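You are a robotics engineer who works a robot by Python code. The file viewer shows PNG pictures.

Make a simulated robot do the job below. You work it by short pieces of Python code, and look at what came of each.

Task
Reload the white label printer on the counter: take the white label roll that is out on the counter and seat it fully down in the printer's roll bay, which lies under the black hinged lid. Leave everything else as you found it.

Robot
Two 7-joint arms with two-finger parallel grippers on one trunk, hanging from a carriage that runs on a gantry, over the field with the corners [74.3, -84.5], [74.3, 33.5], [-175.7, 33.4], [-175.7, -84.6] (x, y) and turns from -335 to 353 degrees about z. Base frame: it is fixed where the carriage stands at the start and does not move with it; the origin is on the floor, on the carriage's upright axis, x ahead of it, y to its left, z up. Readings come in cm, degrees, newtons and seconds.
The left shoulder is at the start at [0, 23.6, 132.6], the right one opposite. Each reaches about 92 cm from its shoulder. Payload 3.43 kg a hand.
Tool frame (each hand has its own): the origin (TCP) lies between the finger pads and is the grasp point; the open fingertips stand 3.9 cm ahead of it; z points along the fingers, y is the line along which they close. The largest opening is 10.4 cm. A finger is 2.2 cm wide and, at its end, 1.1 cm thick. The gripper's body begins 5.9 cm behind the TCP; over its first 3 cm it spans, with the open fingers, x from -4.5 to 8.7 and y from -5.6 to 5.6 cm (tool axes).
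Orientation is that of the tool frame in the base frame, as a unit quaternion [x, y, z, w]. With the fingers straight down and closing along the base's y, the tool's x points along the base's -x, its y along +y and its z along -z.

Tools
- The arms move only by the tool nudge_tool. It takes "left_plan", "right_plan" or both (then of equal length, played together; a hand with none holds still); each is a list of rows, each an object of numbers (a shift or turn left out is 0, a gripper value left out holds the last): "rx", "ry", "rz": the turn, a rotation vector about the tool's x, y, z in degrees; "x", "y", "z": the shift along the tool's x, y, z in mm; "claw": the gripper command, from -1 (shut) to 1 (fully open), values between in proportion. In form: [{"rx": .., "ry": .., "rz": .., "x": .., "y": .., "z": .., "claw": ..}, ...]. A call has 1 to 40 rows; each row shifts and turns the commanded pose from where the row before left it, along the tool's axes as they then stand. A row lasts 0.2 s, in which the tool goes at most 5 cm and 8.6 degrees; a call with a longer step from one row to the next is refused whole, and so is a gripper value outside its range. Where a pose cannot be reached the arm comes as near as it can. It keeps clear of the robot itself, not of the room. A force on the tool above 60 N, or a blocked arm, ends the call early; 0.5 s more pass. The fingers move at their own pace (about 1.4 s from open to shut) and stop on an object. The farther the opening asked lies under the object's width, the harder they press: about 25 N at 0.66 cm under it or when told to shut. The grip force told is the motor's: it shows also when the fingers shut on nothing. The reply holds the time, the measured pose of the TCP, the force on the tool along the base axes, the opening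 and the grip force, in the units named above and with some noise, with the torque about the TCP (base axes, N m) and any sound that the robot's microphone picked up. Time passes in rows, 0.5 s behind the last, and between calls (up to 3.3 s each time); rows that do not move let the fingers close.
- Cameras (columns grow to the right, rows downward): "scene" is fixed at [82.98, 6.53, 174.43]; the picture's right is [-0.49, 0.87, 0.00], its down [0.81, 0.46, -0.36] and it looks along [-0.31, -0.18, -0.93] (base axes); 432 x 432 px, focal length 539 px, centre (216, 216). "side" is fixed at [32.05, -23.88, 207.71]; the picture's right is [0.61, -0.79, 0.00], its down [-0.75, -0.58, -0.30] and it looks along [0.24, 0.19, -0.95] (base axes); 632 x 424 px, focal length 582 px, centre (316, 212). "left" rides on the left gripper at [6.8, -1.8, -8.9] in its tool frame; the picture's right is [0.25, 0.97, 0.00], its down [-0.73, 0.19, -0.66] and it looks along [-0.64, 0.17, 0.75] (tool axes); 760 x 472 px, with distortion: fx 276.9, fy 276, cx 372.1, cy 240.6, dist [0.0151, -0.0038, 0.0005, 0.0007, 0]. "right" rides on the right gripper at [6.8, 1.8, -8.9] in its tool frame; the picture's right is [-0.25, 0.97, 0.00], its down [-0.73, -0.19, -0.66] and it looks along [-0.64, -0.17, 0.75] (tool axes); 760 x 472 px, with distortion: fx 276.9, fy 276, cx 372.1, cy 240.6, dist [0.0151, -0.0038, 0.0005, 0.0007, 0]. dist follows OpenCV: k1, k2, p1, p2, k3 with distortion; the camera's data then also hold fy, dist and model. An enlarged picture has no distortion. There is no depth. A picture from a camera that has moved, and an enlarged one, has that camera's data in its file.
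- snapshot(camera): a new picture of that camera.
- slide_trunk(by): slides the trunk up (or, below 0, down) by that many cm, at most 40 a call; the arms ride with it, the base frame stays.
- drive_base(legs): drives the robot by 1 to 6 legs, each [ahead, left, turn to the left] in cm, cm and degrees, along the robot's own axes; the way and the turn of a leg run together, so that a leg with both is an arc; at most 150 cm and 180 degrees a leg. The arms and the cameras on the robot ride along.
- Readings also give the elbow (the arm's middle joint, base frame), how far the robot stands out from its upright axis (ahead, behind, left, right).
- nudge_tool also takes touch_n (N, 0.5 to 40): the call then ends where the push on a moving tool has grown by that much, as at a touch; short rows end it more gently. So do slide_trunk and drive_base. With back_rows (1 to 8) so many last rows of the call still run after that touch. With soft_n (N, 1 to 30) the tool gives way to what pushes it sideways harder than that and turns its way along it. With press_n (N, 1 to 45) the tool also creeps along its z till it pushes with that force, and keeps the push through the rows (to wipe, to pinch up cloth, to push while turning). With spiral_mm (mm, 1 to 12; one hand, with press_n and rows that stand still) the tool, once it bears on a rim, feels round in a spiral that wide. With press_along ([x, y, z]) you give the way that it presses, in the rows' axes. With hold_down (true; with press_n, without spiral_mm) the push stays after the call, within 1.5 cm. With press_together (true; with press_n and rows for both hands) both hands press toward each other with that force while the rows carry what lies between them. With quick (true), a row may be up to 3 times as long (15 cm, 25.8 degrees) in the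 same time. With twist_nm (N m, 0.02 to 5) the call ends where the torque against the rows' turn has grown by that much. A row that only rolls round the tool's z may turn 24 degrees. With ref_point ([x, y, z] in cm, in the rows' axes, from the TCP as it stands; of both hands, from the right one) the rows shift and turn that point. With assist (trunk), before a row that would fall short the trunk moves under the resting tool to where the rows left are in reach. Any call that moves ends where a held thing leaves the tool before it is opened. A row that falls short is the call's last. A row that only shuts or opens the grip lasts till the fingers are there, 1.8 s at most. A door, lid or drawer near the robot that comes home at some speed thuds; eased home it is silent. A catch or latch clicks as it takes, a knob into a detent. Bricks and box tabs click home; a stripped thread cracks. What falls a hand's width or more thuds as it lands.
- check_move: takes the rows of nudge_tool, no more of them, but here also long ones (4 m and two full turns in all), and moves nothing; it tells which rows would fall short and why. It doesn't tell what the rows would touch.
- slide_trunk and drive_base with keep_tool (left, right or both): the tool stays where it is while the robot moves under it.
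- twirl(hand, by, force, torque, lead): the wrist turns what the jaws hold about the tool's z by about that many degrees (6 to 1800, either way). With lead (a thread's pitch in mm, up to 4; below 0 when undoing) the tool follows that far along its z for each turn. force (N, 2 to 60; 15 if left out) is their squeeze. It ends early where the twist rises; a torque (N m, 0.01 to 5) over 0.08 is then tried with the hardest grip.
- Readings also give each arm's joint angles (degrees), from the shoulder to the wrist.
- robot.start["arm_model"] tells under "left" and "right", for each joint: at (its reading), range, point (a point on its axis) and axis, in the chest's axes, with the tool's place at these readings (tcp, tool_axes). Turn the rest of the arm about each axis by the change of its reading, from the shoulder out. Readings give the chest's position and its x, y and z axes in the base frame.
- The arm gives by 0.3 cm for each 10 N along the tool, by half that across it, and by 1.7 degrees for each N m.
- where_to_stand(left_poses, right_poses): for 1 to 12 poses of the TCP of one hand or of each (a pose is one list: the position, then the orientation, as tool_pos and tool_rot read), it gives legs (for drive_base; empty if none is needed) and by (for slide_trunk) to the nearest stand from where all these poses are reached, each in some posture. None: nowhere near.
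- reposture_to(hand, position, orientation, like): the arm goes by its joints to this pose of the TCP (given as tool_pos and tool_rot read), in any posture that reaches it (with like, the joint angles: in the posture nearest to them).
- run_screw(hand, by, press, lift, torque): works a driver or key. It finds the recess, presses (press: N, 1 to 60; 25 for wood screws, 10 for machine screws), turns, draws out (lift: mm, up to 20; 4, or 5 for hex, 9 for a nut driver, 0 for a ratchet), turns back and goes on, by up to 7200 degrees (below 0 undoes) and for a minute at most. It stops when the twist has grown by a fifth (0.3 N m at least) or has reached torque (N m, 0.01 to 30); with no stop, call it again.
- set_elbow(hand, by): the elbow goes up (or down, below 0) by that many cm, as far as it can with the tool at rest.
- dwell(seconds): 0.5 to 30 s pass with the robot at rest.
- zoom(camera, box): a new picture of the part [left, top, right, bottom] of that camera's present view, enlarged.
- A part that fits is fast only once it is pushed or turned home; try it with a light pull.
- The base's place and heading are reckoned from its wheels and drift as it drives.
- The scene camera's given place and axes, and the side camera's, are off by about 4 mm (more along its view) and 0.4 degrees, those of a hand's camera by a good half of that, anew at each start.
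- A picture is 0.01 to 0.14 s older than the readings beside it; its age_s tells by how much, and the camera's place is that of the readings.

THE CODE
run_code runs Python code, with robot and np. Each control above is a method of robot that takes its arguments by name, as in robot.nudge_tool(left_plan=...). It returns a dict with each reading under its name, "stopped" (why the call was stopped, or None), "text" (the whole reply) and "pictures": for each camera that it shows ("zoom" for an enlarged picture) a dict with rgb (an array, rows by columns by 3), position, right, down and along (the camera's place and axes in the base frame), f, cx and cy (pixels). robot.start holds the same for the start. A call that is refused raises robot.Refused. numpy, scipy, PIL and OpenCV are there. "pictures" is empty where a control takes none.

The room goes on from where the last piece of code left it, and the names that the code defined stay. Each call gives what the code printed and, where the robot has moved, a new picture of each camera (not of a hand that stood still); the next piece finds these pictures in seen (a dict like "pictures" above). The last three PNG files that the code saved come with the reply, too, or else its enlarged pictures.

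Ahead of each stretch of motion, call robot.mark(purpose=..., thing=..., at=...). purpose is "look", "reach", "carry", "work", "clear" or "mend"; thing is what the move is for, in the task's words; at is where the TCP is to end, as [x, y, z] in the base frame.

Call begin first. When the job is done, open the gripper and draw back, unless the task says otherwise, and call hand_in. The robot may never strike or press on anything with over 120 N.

Request:
begin()

```text
The code runs in /workdir/runs/start0.
clock: 0.0
left_tool_pos: [55.31, 18.15, 114.12]
left_tool_rot: [0.0, 1.0, -0.001, 0.001]
left_force: [-0.1, 0.5, -0.5]
left_wrist_torque: [-0.01, 0.01, -0.04]
left_grip_width: 10.4
left_grasp_force: 0.2
left_joint angles: [-5.5, 16.2, 74.9, 26.9, 105.8, 163.9, 111.4]
left_elbow: [20.33, 21.76, 121.1]
right_tool_pos: [34.96, -20.15, 106.23]
right_tool_rot: [0.0, 1.0, 0.0, 0.0]
right_force: [0.0, 0.0, 0.3]
right_wrist_torque: [0.02, -0.02, 0.02]
right_grip_width: 10.41
right_grasp_force: 0.1
right_joint angles: [-5.7, -54.9, 95.1, 77.9, 105.8, 163.9, 111.5]
right_elbow: [0.21, -23.55, 113.32]
trunk travel left (down, up): [-33.9, 30.1]
robot x, y, heading: [0.12, -0.13, 0.1]
stands out: [61.3, 21.0, 31.3, 31.3]
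chest position: [0.03, 0.05, 132.58]
chest axes: [[1.0, 0.0, 0.0], [0.0, 1.0, 0.0], [0.0, 0.0, 1.0]]
at 0 s; pictures: scene, right, left, side
```

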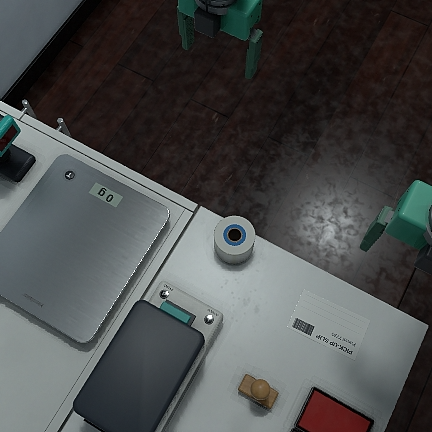

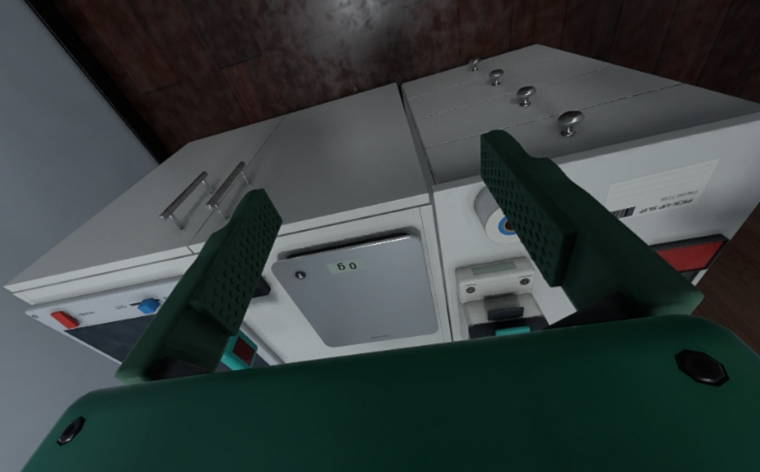

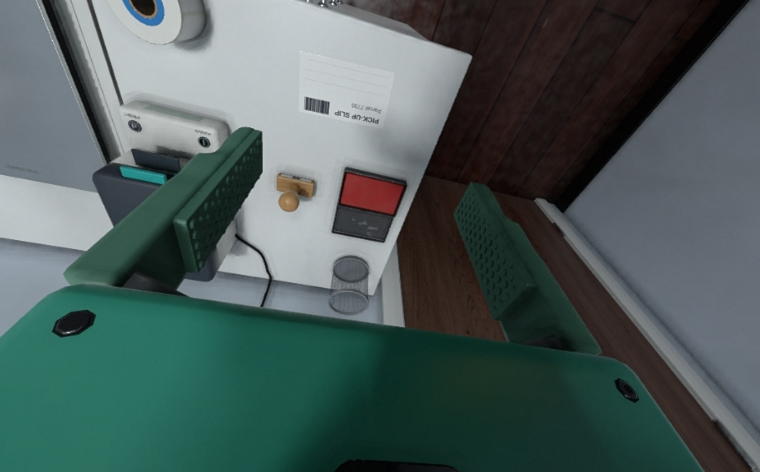

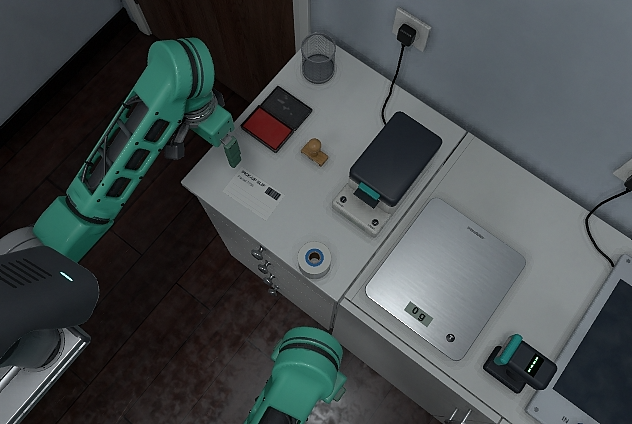

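```python
import numpy as np, json
from PIL import Image
print(robot.start.keys())
print(robot.start['text'])
print(json.dumps(robot.start['arm_model'],default=str))
for k,v in robot.start['pictures'].items():
    print(k,{a:b for a,b in v.items() if a!='rgb'})
Z={}
Z['s1']=robot.zoom(camera='scene',box=[60,262,230,432])['pictures']['zoom']
Z['d1']=robot.zoom(camera='side',box=[315,100,455,250])['pictures']['zoom']
Z['r1']=robot.zoom(camera='right',box=[430,230,580,350])['pictures']['zoom']
for k in Z:
    Image.fromarray(Z[k]['rgb']).save(k+'.png'); print(k,Z[k]['rgb'].shape,{a:b for a,b in Z[k].items() if a!='rgb'})
```

```text
dict_keys(['stopped', 'text', 'clock', 'left_tool_pos', 'left_tool_rot', 'left_force', 'left_wrist_torque', 'left_grip_width', 'left_grasp_force', 'left_joint angles', 'left_elbow', 'right_tool_pos', 'right_tool_rot', 'right_force', 'right_wrist_torque', 'right_grip_width', 'right_grasp_force', 'right_joint angles', 'right_elbow', 'trunk travel left (down, up)', 'robot x, y, heading', 'stands out', 'chest position', 'chest axes', 'pictures', 'arm_model'])
clock: 0.0
left_tool_pos: [55.31, 18.15, 114.12]
left_tool_rot: [0.0, 1.0, -0.001, 0.001]
left_force: [-0.1, 0.5, -0.5]
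left_wrist_torque: [-0.01, 0.01, -0.04]
left_grip_width: 10.4
left_grasp_force: 0.2
left_joint angles: [-5.5, 16.2, 74.9, 26.9, 105.8, 163.9, 111.4]
left_elbow: [20.33, 21.76, 121.1]
right_tool_pos: [34.96, -20.15, 106.23]
right_tool_rot: [0.0, 1.0, 0.0, 0.0]
right_force: [0.0, 0.0, 0.3]
right_wrist_torque: [0.02, -0.02, 0.02]
right_grip_width: 10.41
right_grasp_force: 0.1
right_joint angles: [-5.7, -54.9, 95.1, 77.9, 105.8, 163.9, 111.5]
right_elbow: [0.21, -23.55, 113.32]
trunk travel left (down, up): [-33.9, 30.1]
robot x, y, heading: [0.12, -0.13, 0.1]
stands out: [61.3, 21.0, 31.3, 31.3]
chest position: [0.03, 0.05, 132.58]
chest axes: [[1.0, 0.0, 0.0], [0.0, 1.0, 0.0], [0.0, 0.0, 1.0]]
{"left": {"at": [-5.53, 16.2, 74.93, 26.92, 105.84, 163.86, 111.36], "range": [[-107.0, 107.0], [-66.0, 124.0], [-26.0, 95.0], [2.0, 147.0], [-164.0, 164.0], [-164.0, 164.0], [-172.0, 172.0]], "point": [[0.0, 23.59, 10.28], [0.0, 23.59, 0.0], [4.49, 23.16, -15.53], [20.51, 21.61, -11.46], [32.85, 20.41, -9.1], [55.35, 18.23, 2.94], [55.35, 18.23, -4.06]], "axis": [[0.0, 0.0, 1.0], [-0.0963, -0.9953, 0.0], [-0.0963, -0.9953, 0.0], [-0.0963, -0.9953, 0.0], [-0.8784, 0.085, -0.4703], [-0.8065, 0.3156, 0.4999], [-0.0002, 0.0003, 1.0]], "slides": [false, false, false, false, false, false, false], "tcp": [55.35, 18.23, -18.5], "tool_axes": [[-1.0, 0.0, -0.0002], [0.0, 1.0, -0.0003], [0.0002, -0.0003, -1.0]]}, "right": {"at": [-5.66, -54.89, 95.11, 77.85, 105.82, 163.87, 111.49], "range": [[-107.0, 107.0], [-66.0, 124.0], [-26.0, 95.0], [2.0, 147.0], [-164.0, 164.0], [-164.0, 164.0], [-172.0, 172.0]], "point": [[0.0, -23.59, 10.28], [0.0, -23.59, 0.0], [-13.16, -24.9, -9.3], [0.08, -23.58, -19.22], [12.42, -22.36, -16.86], [34.9, -20.13, -4.8], [34.91, -20.13, -11.8]], "axis": [[0.0, 0.0, -1.0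], [0.0986, -0.9951, 0.0], [0.0986, -0.9951, 0.0], [0.0986, -0.9951, 0.0], [0.878, 0.087, 0.4707], [0.8061, 0.3172, -0.4996], [0.0007, 0.0001, -1.0]], "slides": [false, false, false, false, false, false, false], "tcp": [34.92, -20.13, -26.25], "tool_axes": [[-1.0, 0.0001, -0.0007], [0.0001, 1.0, 0.0001], [0.0007, 0.0001, -1.0]]}}
scene {'position': array([ 82.98,   6.53, 174.43]), 'right': array([-0.4905,  0.8714,  0.    ]), 'down': array([ 0.8128,  0.4575, -0.3605]), 'along': array([-0.3142, -0.1769, -0.9327]), 'f': 539.4, 'cx': 216.0, 'cy': 216.0, 'age_s': 0.076}
right {'position': array([ 28.16, -18.41, 115.22]), 'right': array([ 2.532e-01,  9.674e-01, -2.000e-04]), 'down': array([ 0.7298, -0.1908,  0.6565]), 'along': array([ 0.635 , -0.1664, -0.7543]), 'f': 276.9, 'cx': 372.1, 'cy': 240.6, 'fy': 276.0, 'dist': array([ 0.0151, -0.0038,  0.0005,  0.0007,  0.    ]), 'model': 'radial', 'age_s': 0.052}
left {'position': array([ 48.56,  16.59, 123.05]), 'right': array([-2.522e-01,  9.677e-01, -3.000e-04]), 'down': array([0.7293, 0.1903, 0.6572]), 'along': array([ 0.636 ,  0.1655, -0.7538]), 'f': 276.9, 'cx': 372.1, 'cy': 240.6, 'fy': 276.0, 'dist': array([ 0.0151, -0.0038,  0.0005,  0.0007,  0.    ]), 'model': 'radial', 'age_s': 0.042}
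side {'position': array([ 32.05, -23.88, 207.71]), 'right': array([ 0.6117, -0.7911,  0.    ]), 'down': array([-0.7537, -0.5828, -0.3038]), 'along': array([ 0.2404,  0.1858, -0.9527]), 'f': 582.5, 'cx': 316.0, 'cy': 212.0, 'age_s': 0.063}
s1 (432, 432, 3) {'position': array([ 82.98,   6.53, 174.43]), 'right': array([-0.4905,  0.8714,  0.    ]), 'down': array([ 0.8128,  0.4575, -0.3605]), 'along': array([-0.3142, -0.1769, -0.9327]), 'f': 1370.7, 'cx': 396.4, 'cy': -116.9, 'age_s': 0.076}
d1 (424, 632, 3) {'position': array([ 32.05, -23.88, 207.71]), 'right': array([ 0.6117, -0.7911,  0.    ]), 'down': array([-0.7537, -0.5828, -0.3038]), 'along': array([ 0.2404,  0.1858, -0.9527]), 'f': 1646.4, 'cx': 121.0, 'cy': 316.6, 'age_s': 0.063}
r1 (473, 760, 3) {'position': array([ 28.16, -18.41, 115.22]), 'right': array([ 2.532e-01,  9.674e-01, -2.000e-04]), 'down': array([ 0.7298, -0.1908,  0.6565]), 'along': array([ 0.635 , -0.1664, -0.7543]), 'f': 1090.7, 'cx': -139.6, 'cy': 41.7, 'age_s': 0.052}
at 0 s; pictures: s1.png, d1.png, r1.png
```

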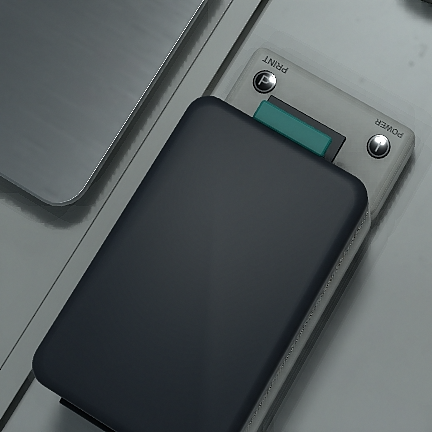

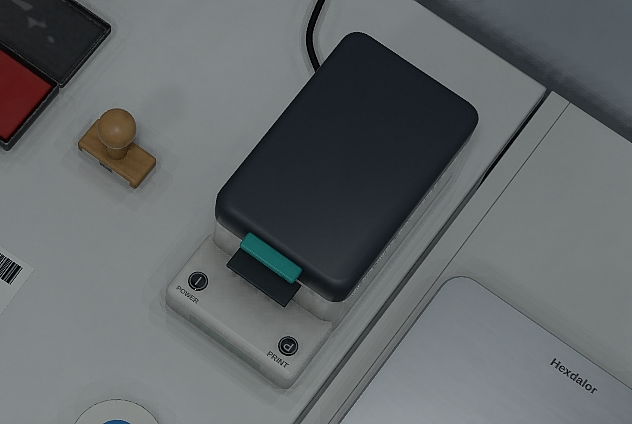

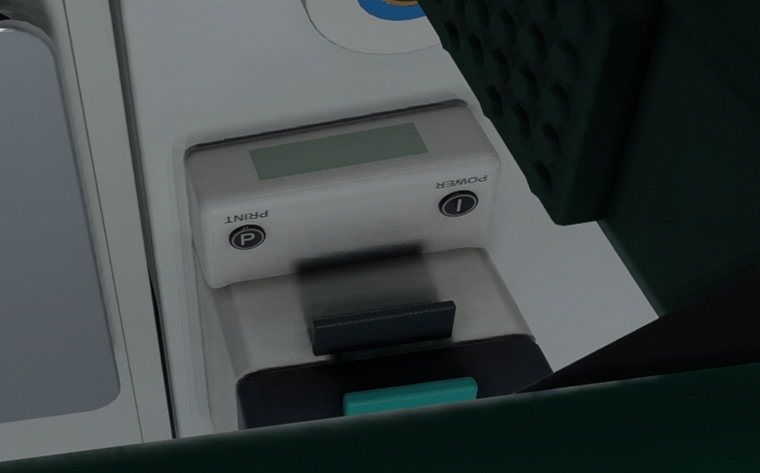

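```python
def zz(name,cam,box,up=1.5,gain=1.5):
    p=robot.zoom(camera=cam,box=box)['pictures']['zoom']; Z[name]=p
    im=np.clip(255*(p['rgb']/255.)**(1/gain),0,255).astype(np.uint8)
    im=Image.fromarray(im)
    if up!=1: im=im.resize((int(im.width*up),int(im.height*up)),Image.BICUBIC)
    im.save(name+'.png'); print(name,p['rgb'].shape,p['f'],p['cx'],p['cy'])
zz('s2','scene',[140,270,230,360],2)
zz('d2','side',[320,165,420,240],2)
zz('l2','left',[80,85,260,225],1.5)
```

```text
s2 (432, 432, 3) 2589.2 364.8 -259.2
d2 (424, 632, 3) 3292.9 10.7 265.7
l2 (473, 760, 3) 936.6 1057.9 525.5
at 0 s; pictures: s2.png, d2.png, l2.png
```

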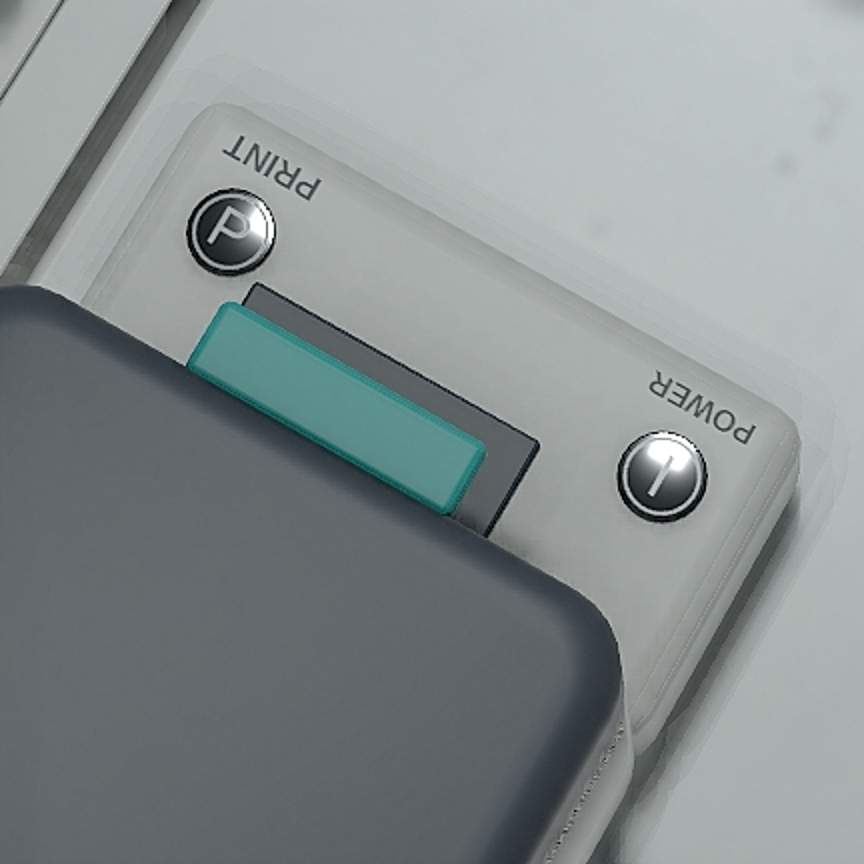

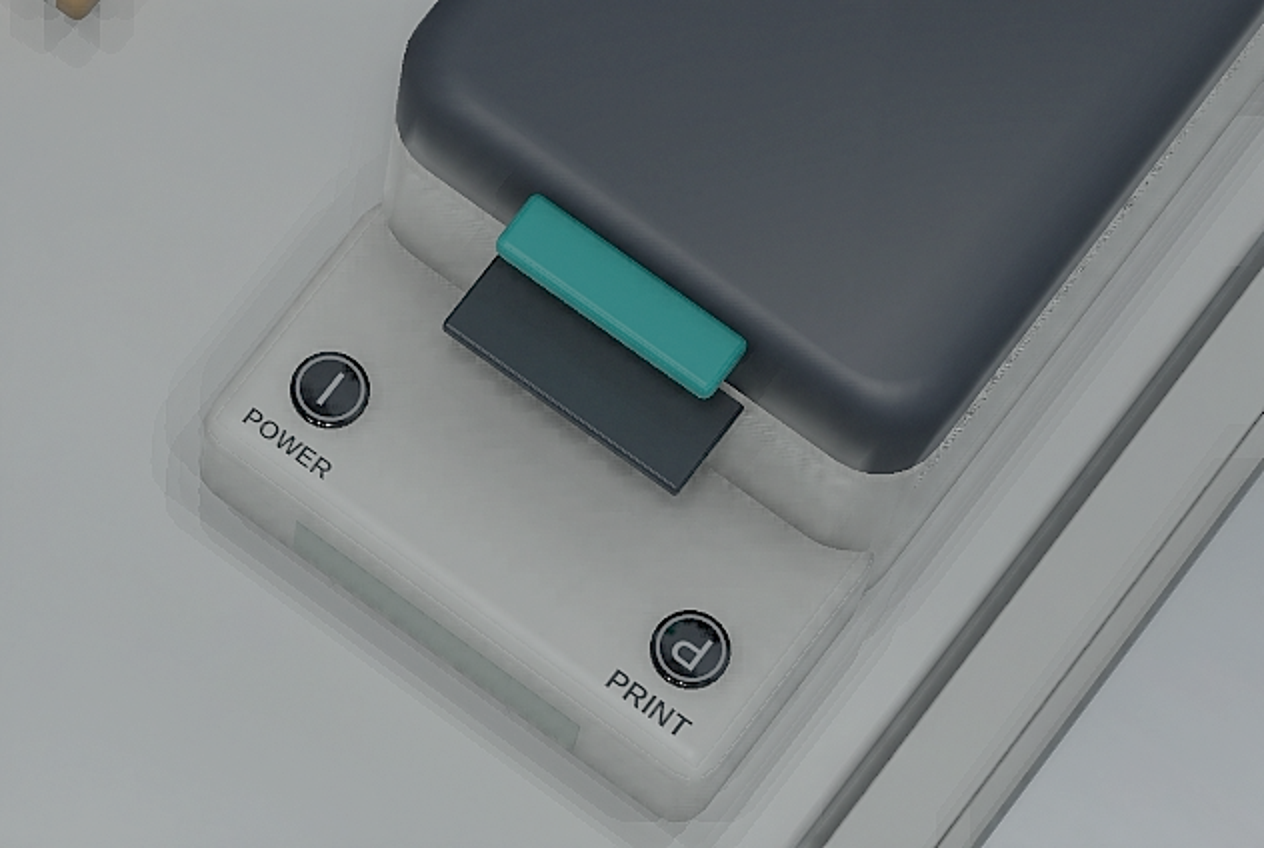

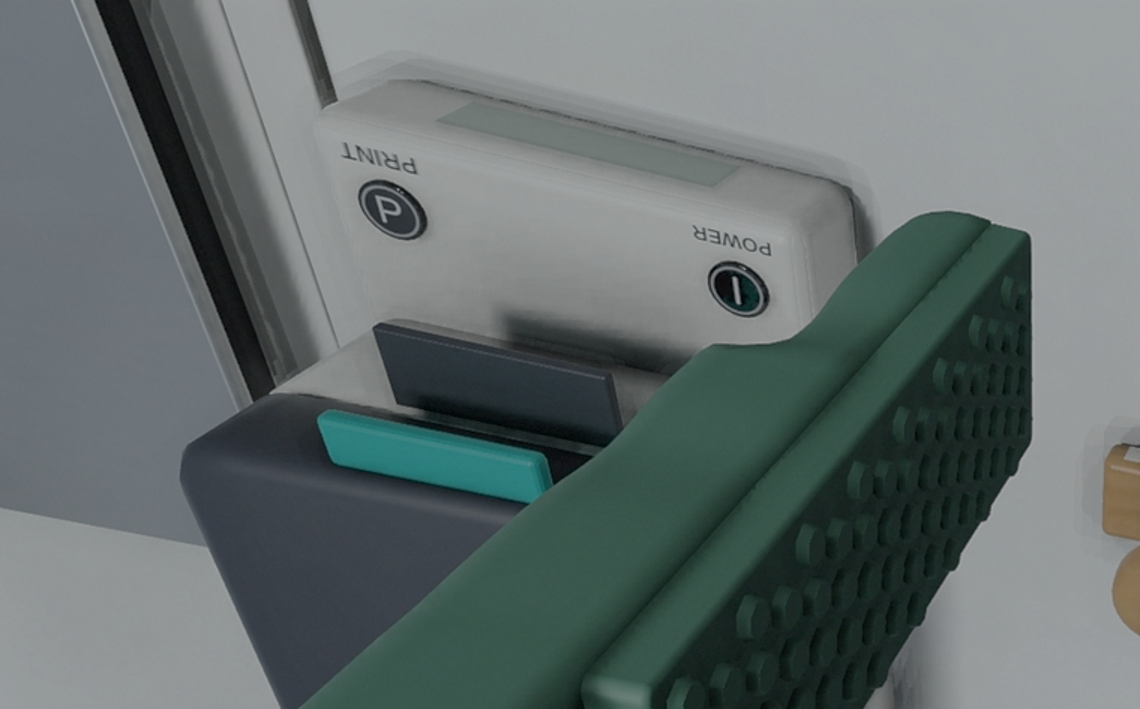

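```python
def ray(p,u,v,up=1):
    u=(u+0.5)/up-0.5 if False else u/up; v=v/up
    if 'dist' in p and p.get('dist') is not None:
        import cv2
        K=np.array([[p['f'],0,p['cx']],[0,p.get('fy',p['f']),p['cy']],[0,0,1]])
        x,y=cv2.undistortPoints(np.array([[[u,v]]],float),K,np.array(p['dist']))[0,0]
    else:
        x=(u-p['cx'])/p['f']; y=(v-p['cy'])/p['f']
    d=np.array(p['along'])+x*np.array(p['right'])+y*np.array(p['down'])
    return np.array(p['position'],float),d/np.linalg.norm(d)
def tri(*obs):
    A=np.zeros((3,3));b=np.zeros(3);R=[]
    for o in obs:
        c,d=ray(Z[o[0]] if isinstance(o[0],str) else o[0],*o[1:]); M=np.eye(3)-np.outer(d,d);A+=M;b+=M@c;R.append((c,M))
    X=np.linalg.solve(A,b)
    return X.round(2),[round(float(np.linalg.norm(M@(X-c))),2) for c,M in R]
def onz(o,z):
    c,d=ray(Z[o[0]] if isinstance(o[0],str) else o[0],*o[1:]); return (c+d*(z-c[2])/d[2]).round(2)
def proj(p,X,up=1):
    v=np.array(X)-p['position']; z=v@p['along']
    return np.array([p['cx']+p['f']*(v@p['right'])/z,p['cy']+p['f']*(v@p['down'])/z])*up
print('P',tri(('s2',231,231,2),('d2',690,649,2),('l2',393,209,1.5),('r1',247,237,1)))
print('I',tri(('s2',662,476,2),('d2',330,389,2),('l2',739,289,1.5),('r1',458,203,1)))
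print('lip -y',tri(('s2',256,284,2),('d2',677,490,2),('l2',375,326,1.5),('r1',314,322,1)))
print('lip +y',tri(('s2',539,441,2),('d2',444,325,2),('l2',611,377,1.5),('r1',454,305,1)))
print('tab -y',tri(('s2',226,303,2),('d2',709,392,2),('l2',320,418,1.5),('r1',345,399,1)))
print('tab +y',tri(('s2',485,445,2),('d2',499,240,2),('l2',544,459,1.5),('r1',476,382,1)))
zz('s3','scene',[198,204,270,276],2)
zz('d3','side',[270,225,360,295],2)
zz('l3','left',[100,0,230,80],1.5)
```

```text
P (array([ 69.38, -11.43,  84.29]), [0.17, 0.22, 0.17, 0.22])
I (array([69.36, -2.64, 84.3 ]), [0.14, 0.21, 0.13, 0.17])
lip -y (array([70.55, -9.79, 88.3 ]), [0.15, 0.19, 0.13, 0.16])
lip +y (array([70.52, -4.27, 88.38]), [0.12, 0.23, 0.21, 0.22])
tab -y (array([71.51, -9.48, 91.36]), [0.16, 0.2, 0.15, 0.17])
tab +y (array([71.46, -4.56, 91.34]), [0.11, 0.21, 0.24, 0.19])
s3 (432, 432, 3) 3236.5 108.0 72.0
d3 (424, 632, 3) 3528.1 322.1 -78.7
l3 (473, 760, 3) 1639.2 1594.2 1416.5
at 0 s; pictures: s3.png, d3.png, l3.png
```

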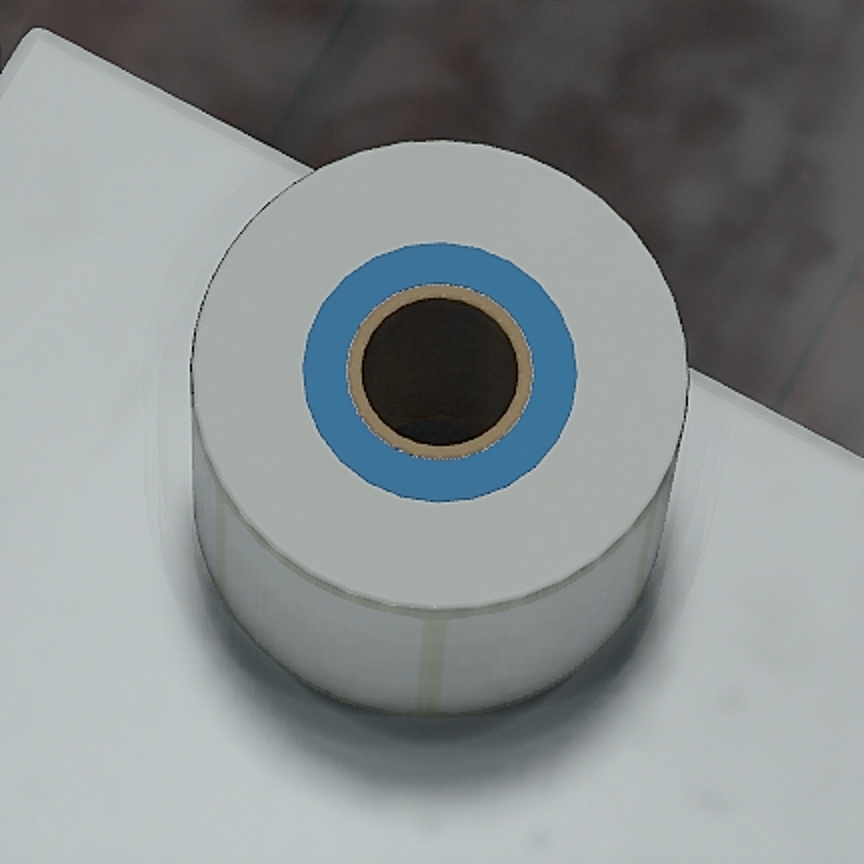

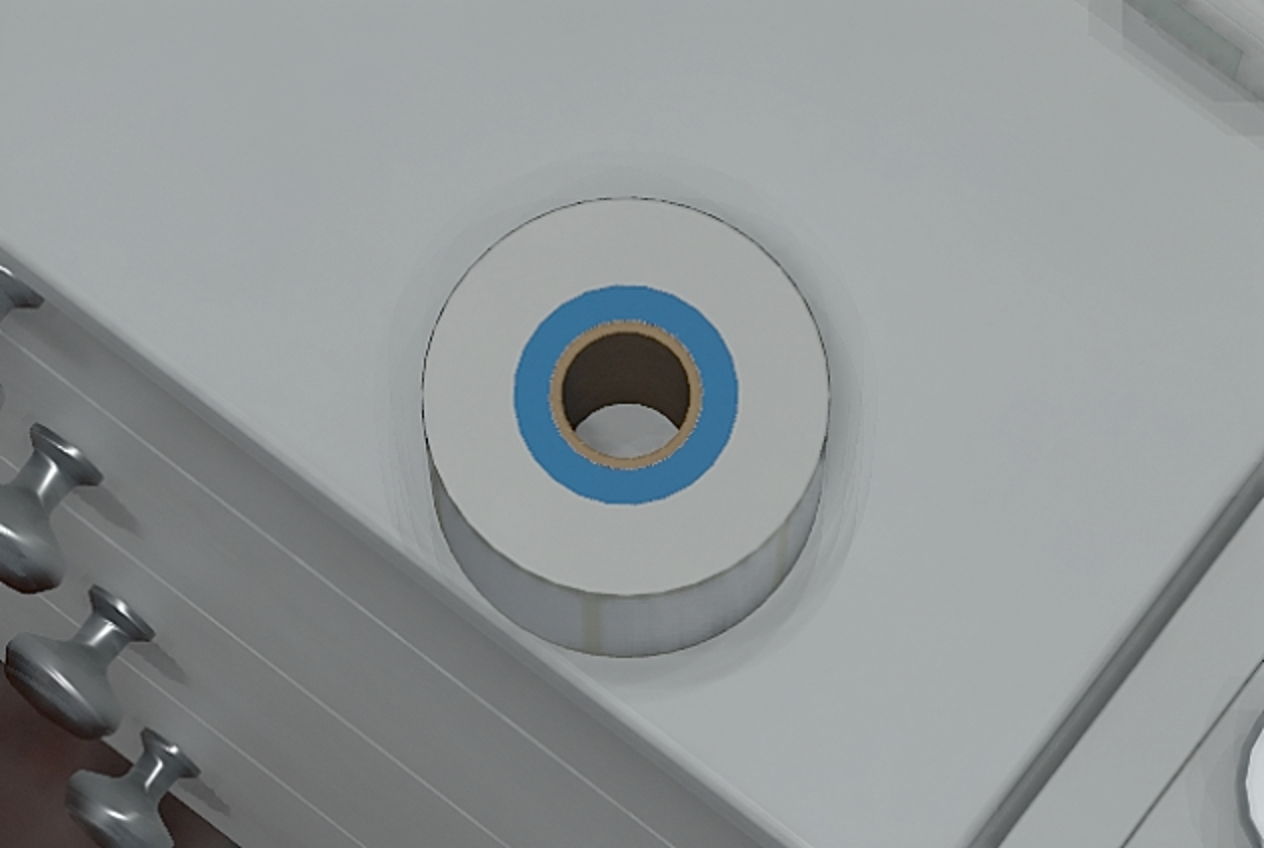

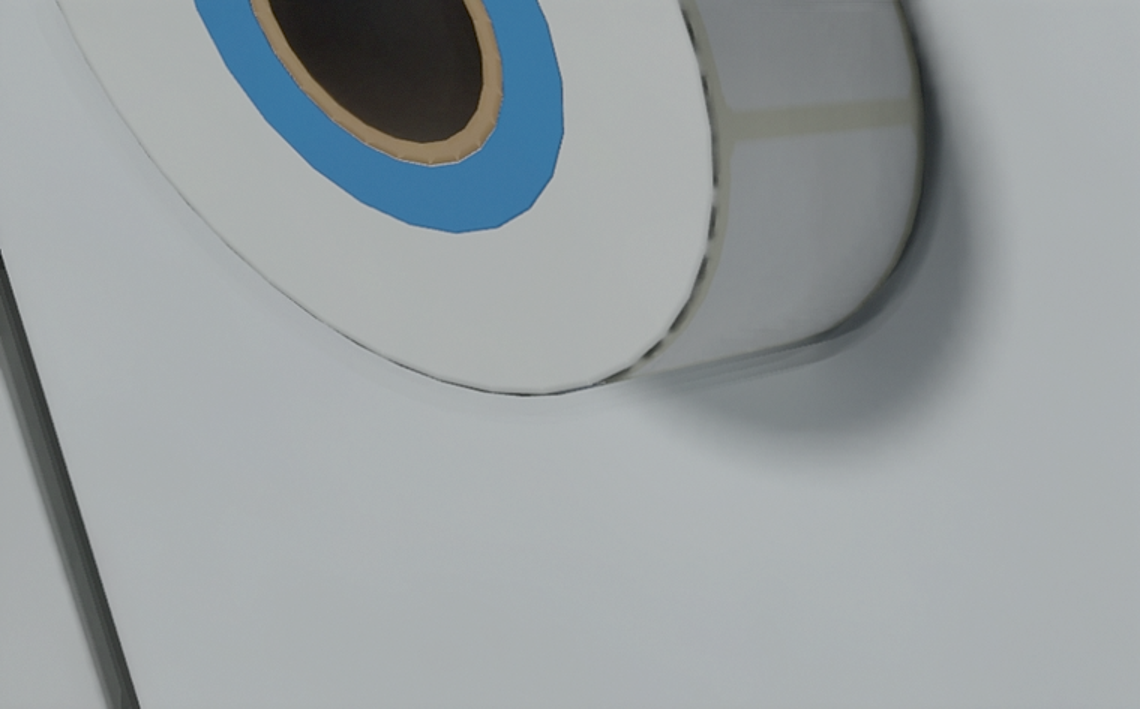

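```python
print('roll top',tri(('s3',440,371,2),('d3',626,394,2)))
X,_=tri(('s3',440,371,2),('d3',626,394,2))
for o in [('s3',191,372,2),('s3',689,372,2),('s3',440,140,2),('s3',440,608,2),('d3',422,394,2),('d3',829,394,2),('s3',362,371,2),('s3',519,371,2)]:
    q=onz(o,X[2]); print(q,np.linalg.norm(q-X))
for z in [79,79.5,80,80.5,81,81.5,82]:
    print(z,[np.linalg.norm((onz(o,z)-X)[:2]).round(2) for o in [('s3',435,717,2),('d3',626,657,2)]])
zz('s4','scene',[50,340,142,432],2)
zz('d4','side',[360,95,475,185],2)
zz('l4','left',[150,200,290,310],1.5)
```

```text
roll top (array([54.53, -5.92, 85.33]), [0.15, 0.15])
[56.24 -8.94 85.33] 3.470518693221519
[52.69 -2.62 85.33] 3.7783064989489685
[51.29 -7.52 85.33] 3.613530129942189
[57.61 -4.06 85.33] 3.5980550301517056
[52.38 -3.18 85.33] 3.482829309627446
[56.81 -8.9  85.33] 3.7521727039143613
[55.01 -6.78 85.33] 0.9848857801796093
[53.89 -4.79 85.33] 1.298653148458048
79 [np.float64(3.4), np.float64(3.51)]
79.5 [np.float64(3.55), np.float64(3.61)]
80 [np.float64(3.69), np.float64(3.71)]
80.5 [np.float64(3.83), np.float64(3.81)]
81 [np.float64(3.97), np.float64(3.9)]
81.5 [np.float64(4.12), np.float64(4.0)]
82 [np.float64(4.26), np.float64(4.1)]
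s4 (432, 432, 3) 2532.9 779.5 -582.3
d4 (424, 632, 3) 2744.1 -162.2 551.2
l4 (473, 760, 3) 1187.6 1029.0 174.5
at 0 s; pictures: s4.png, d4.png, l4.png
```

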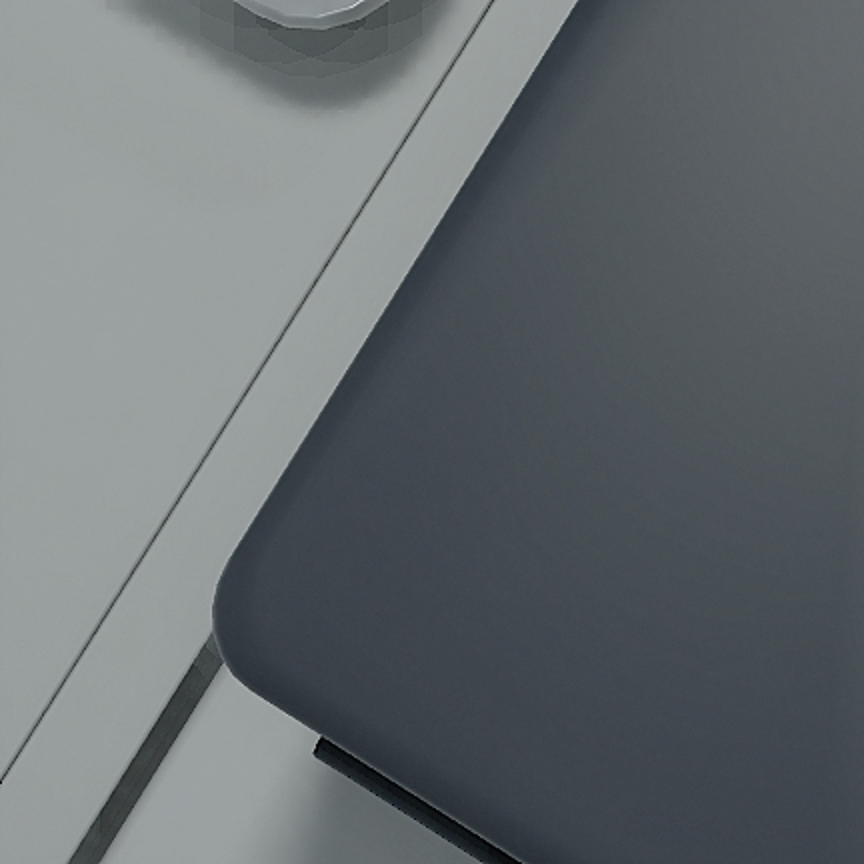

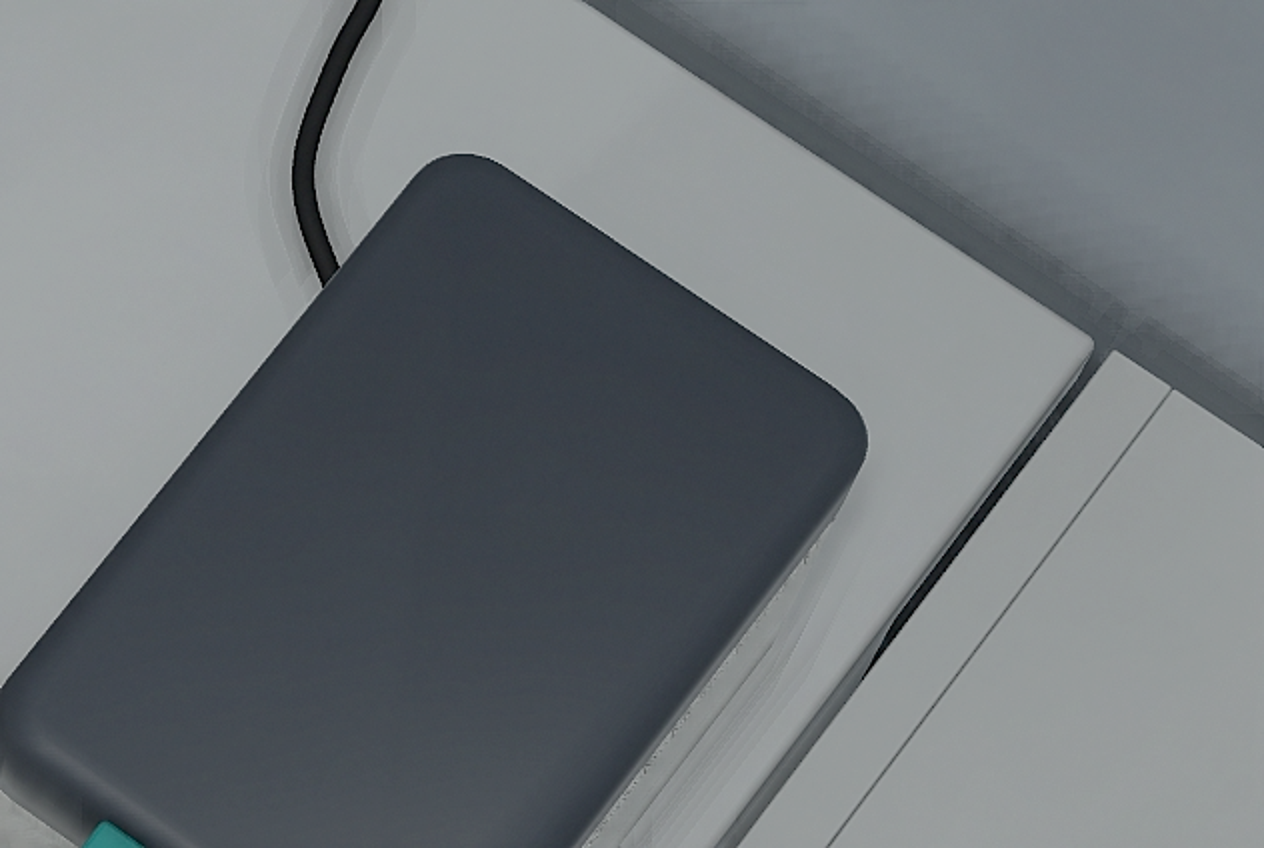

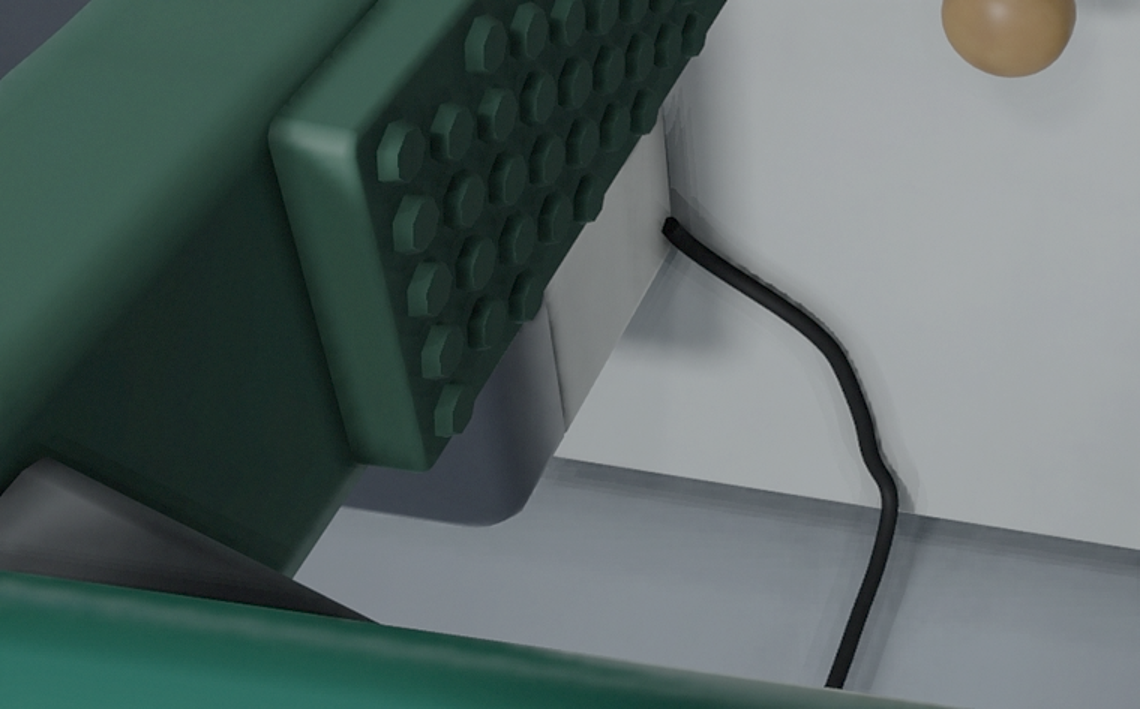

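```python
zz('s5','scene',[280,280,380,380],2)
zz('d5','side',[215,160,295,230],2)
zz('l5','left',[285,40,410,135],1.5)
```

```text
s5 (432, 432, 3) 2330.3 -276.5 -276.5
d5 (424, 632, 3) 3528.1 685.5 315.0
l5 (473, 760, 3) 1386.7 503.1 1001.9
at 0 s; pictures: s5.png, d5.png, l5.png
```

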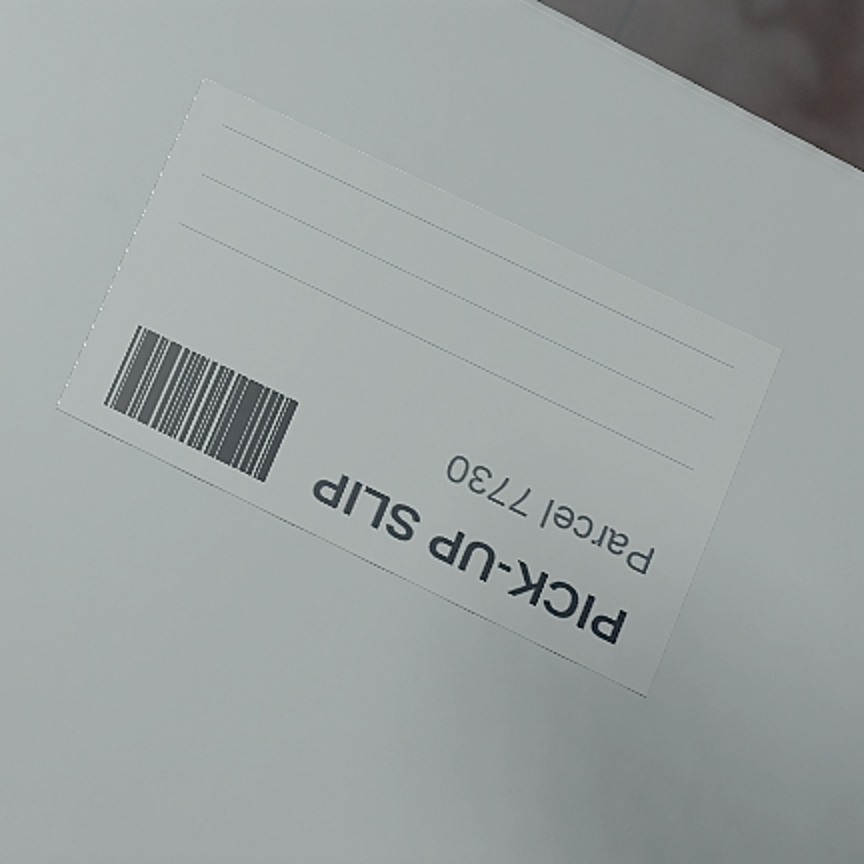

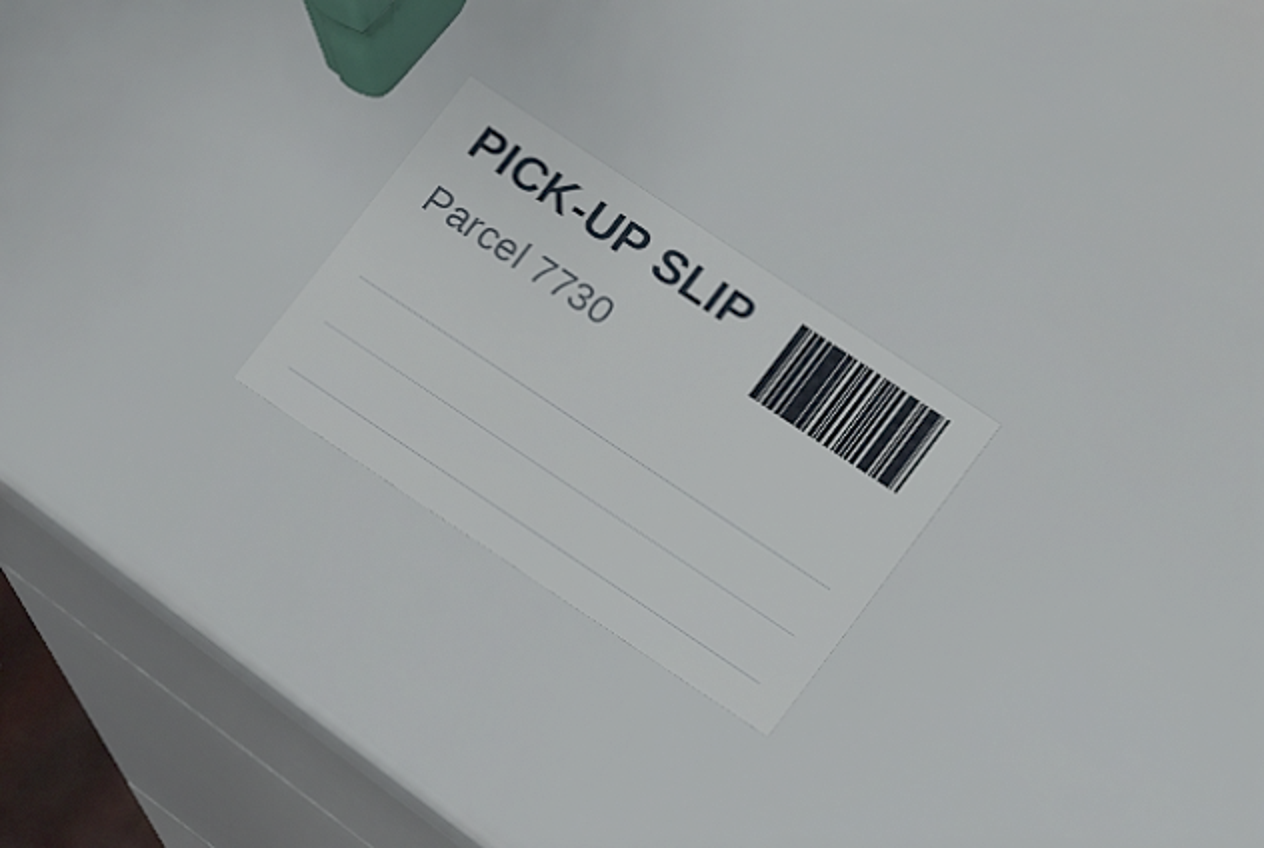

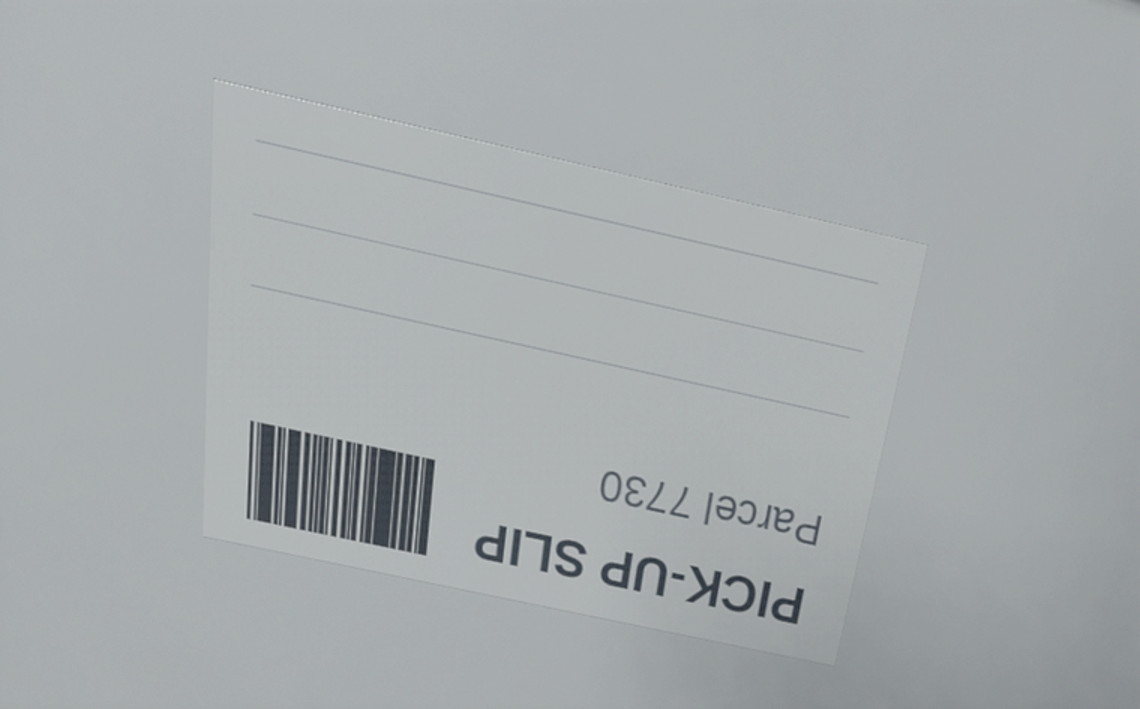

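```python
zz('r5','right',[595,150,735,230],1.5)
zz('r6','right',[455,280,565,345],1.5)
zz('s6','scene',[130,340,222,432],2)
```

```text
r5 (473, 760, 3) 1545.0 -1230.6 517.2
r6 (473, 760, 3) 1934.1 -576.6 -264.8
s6 (432, 432, 3) 2532.9 403.8 -582.3
at 0 s; pictures: r5.png, r6.png, s6.png
```

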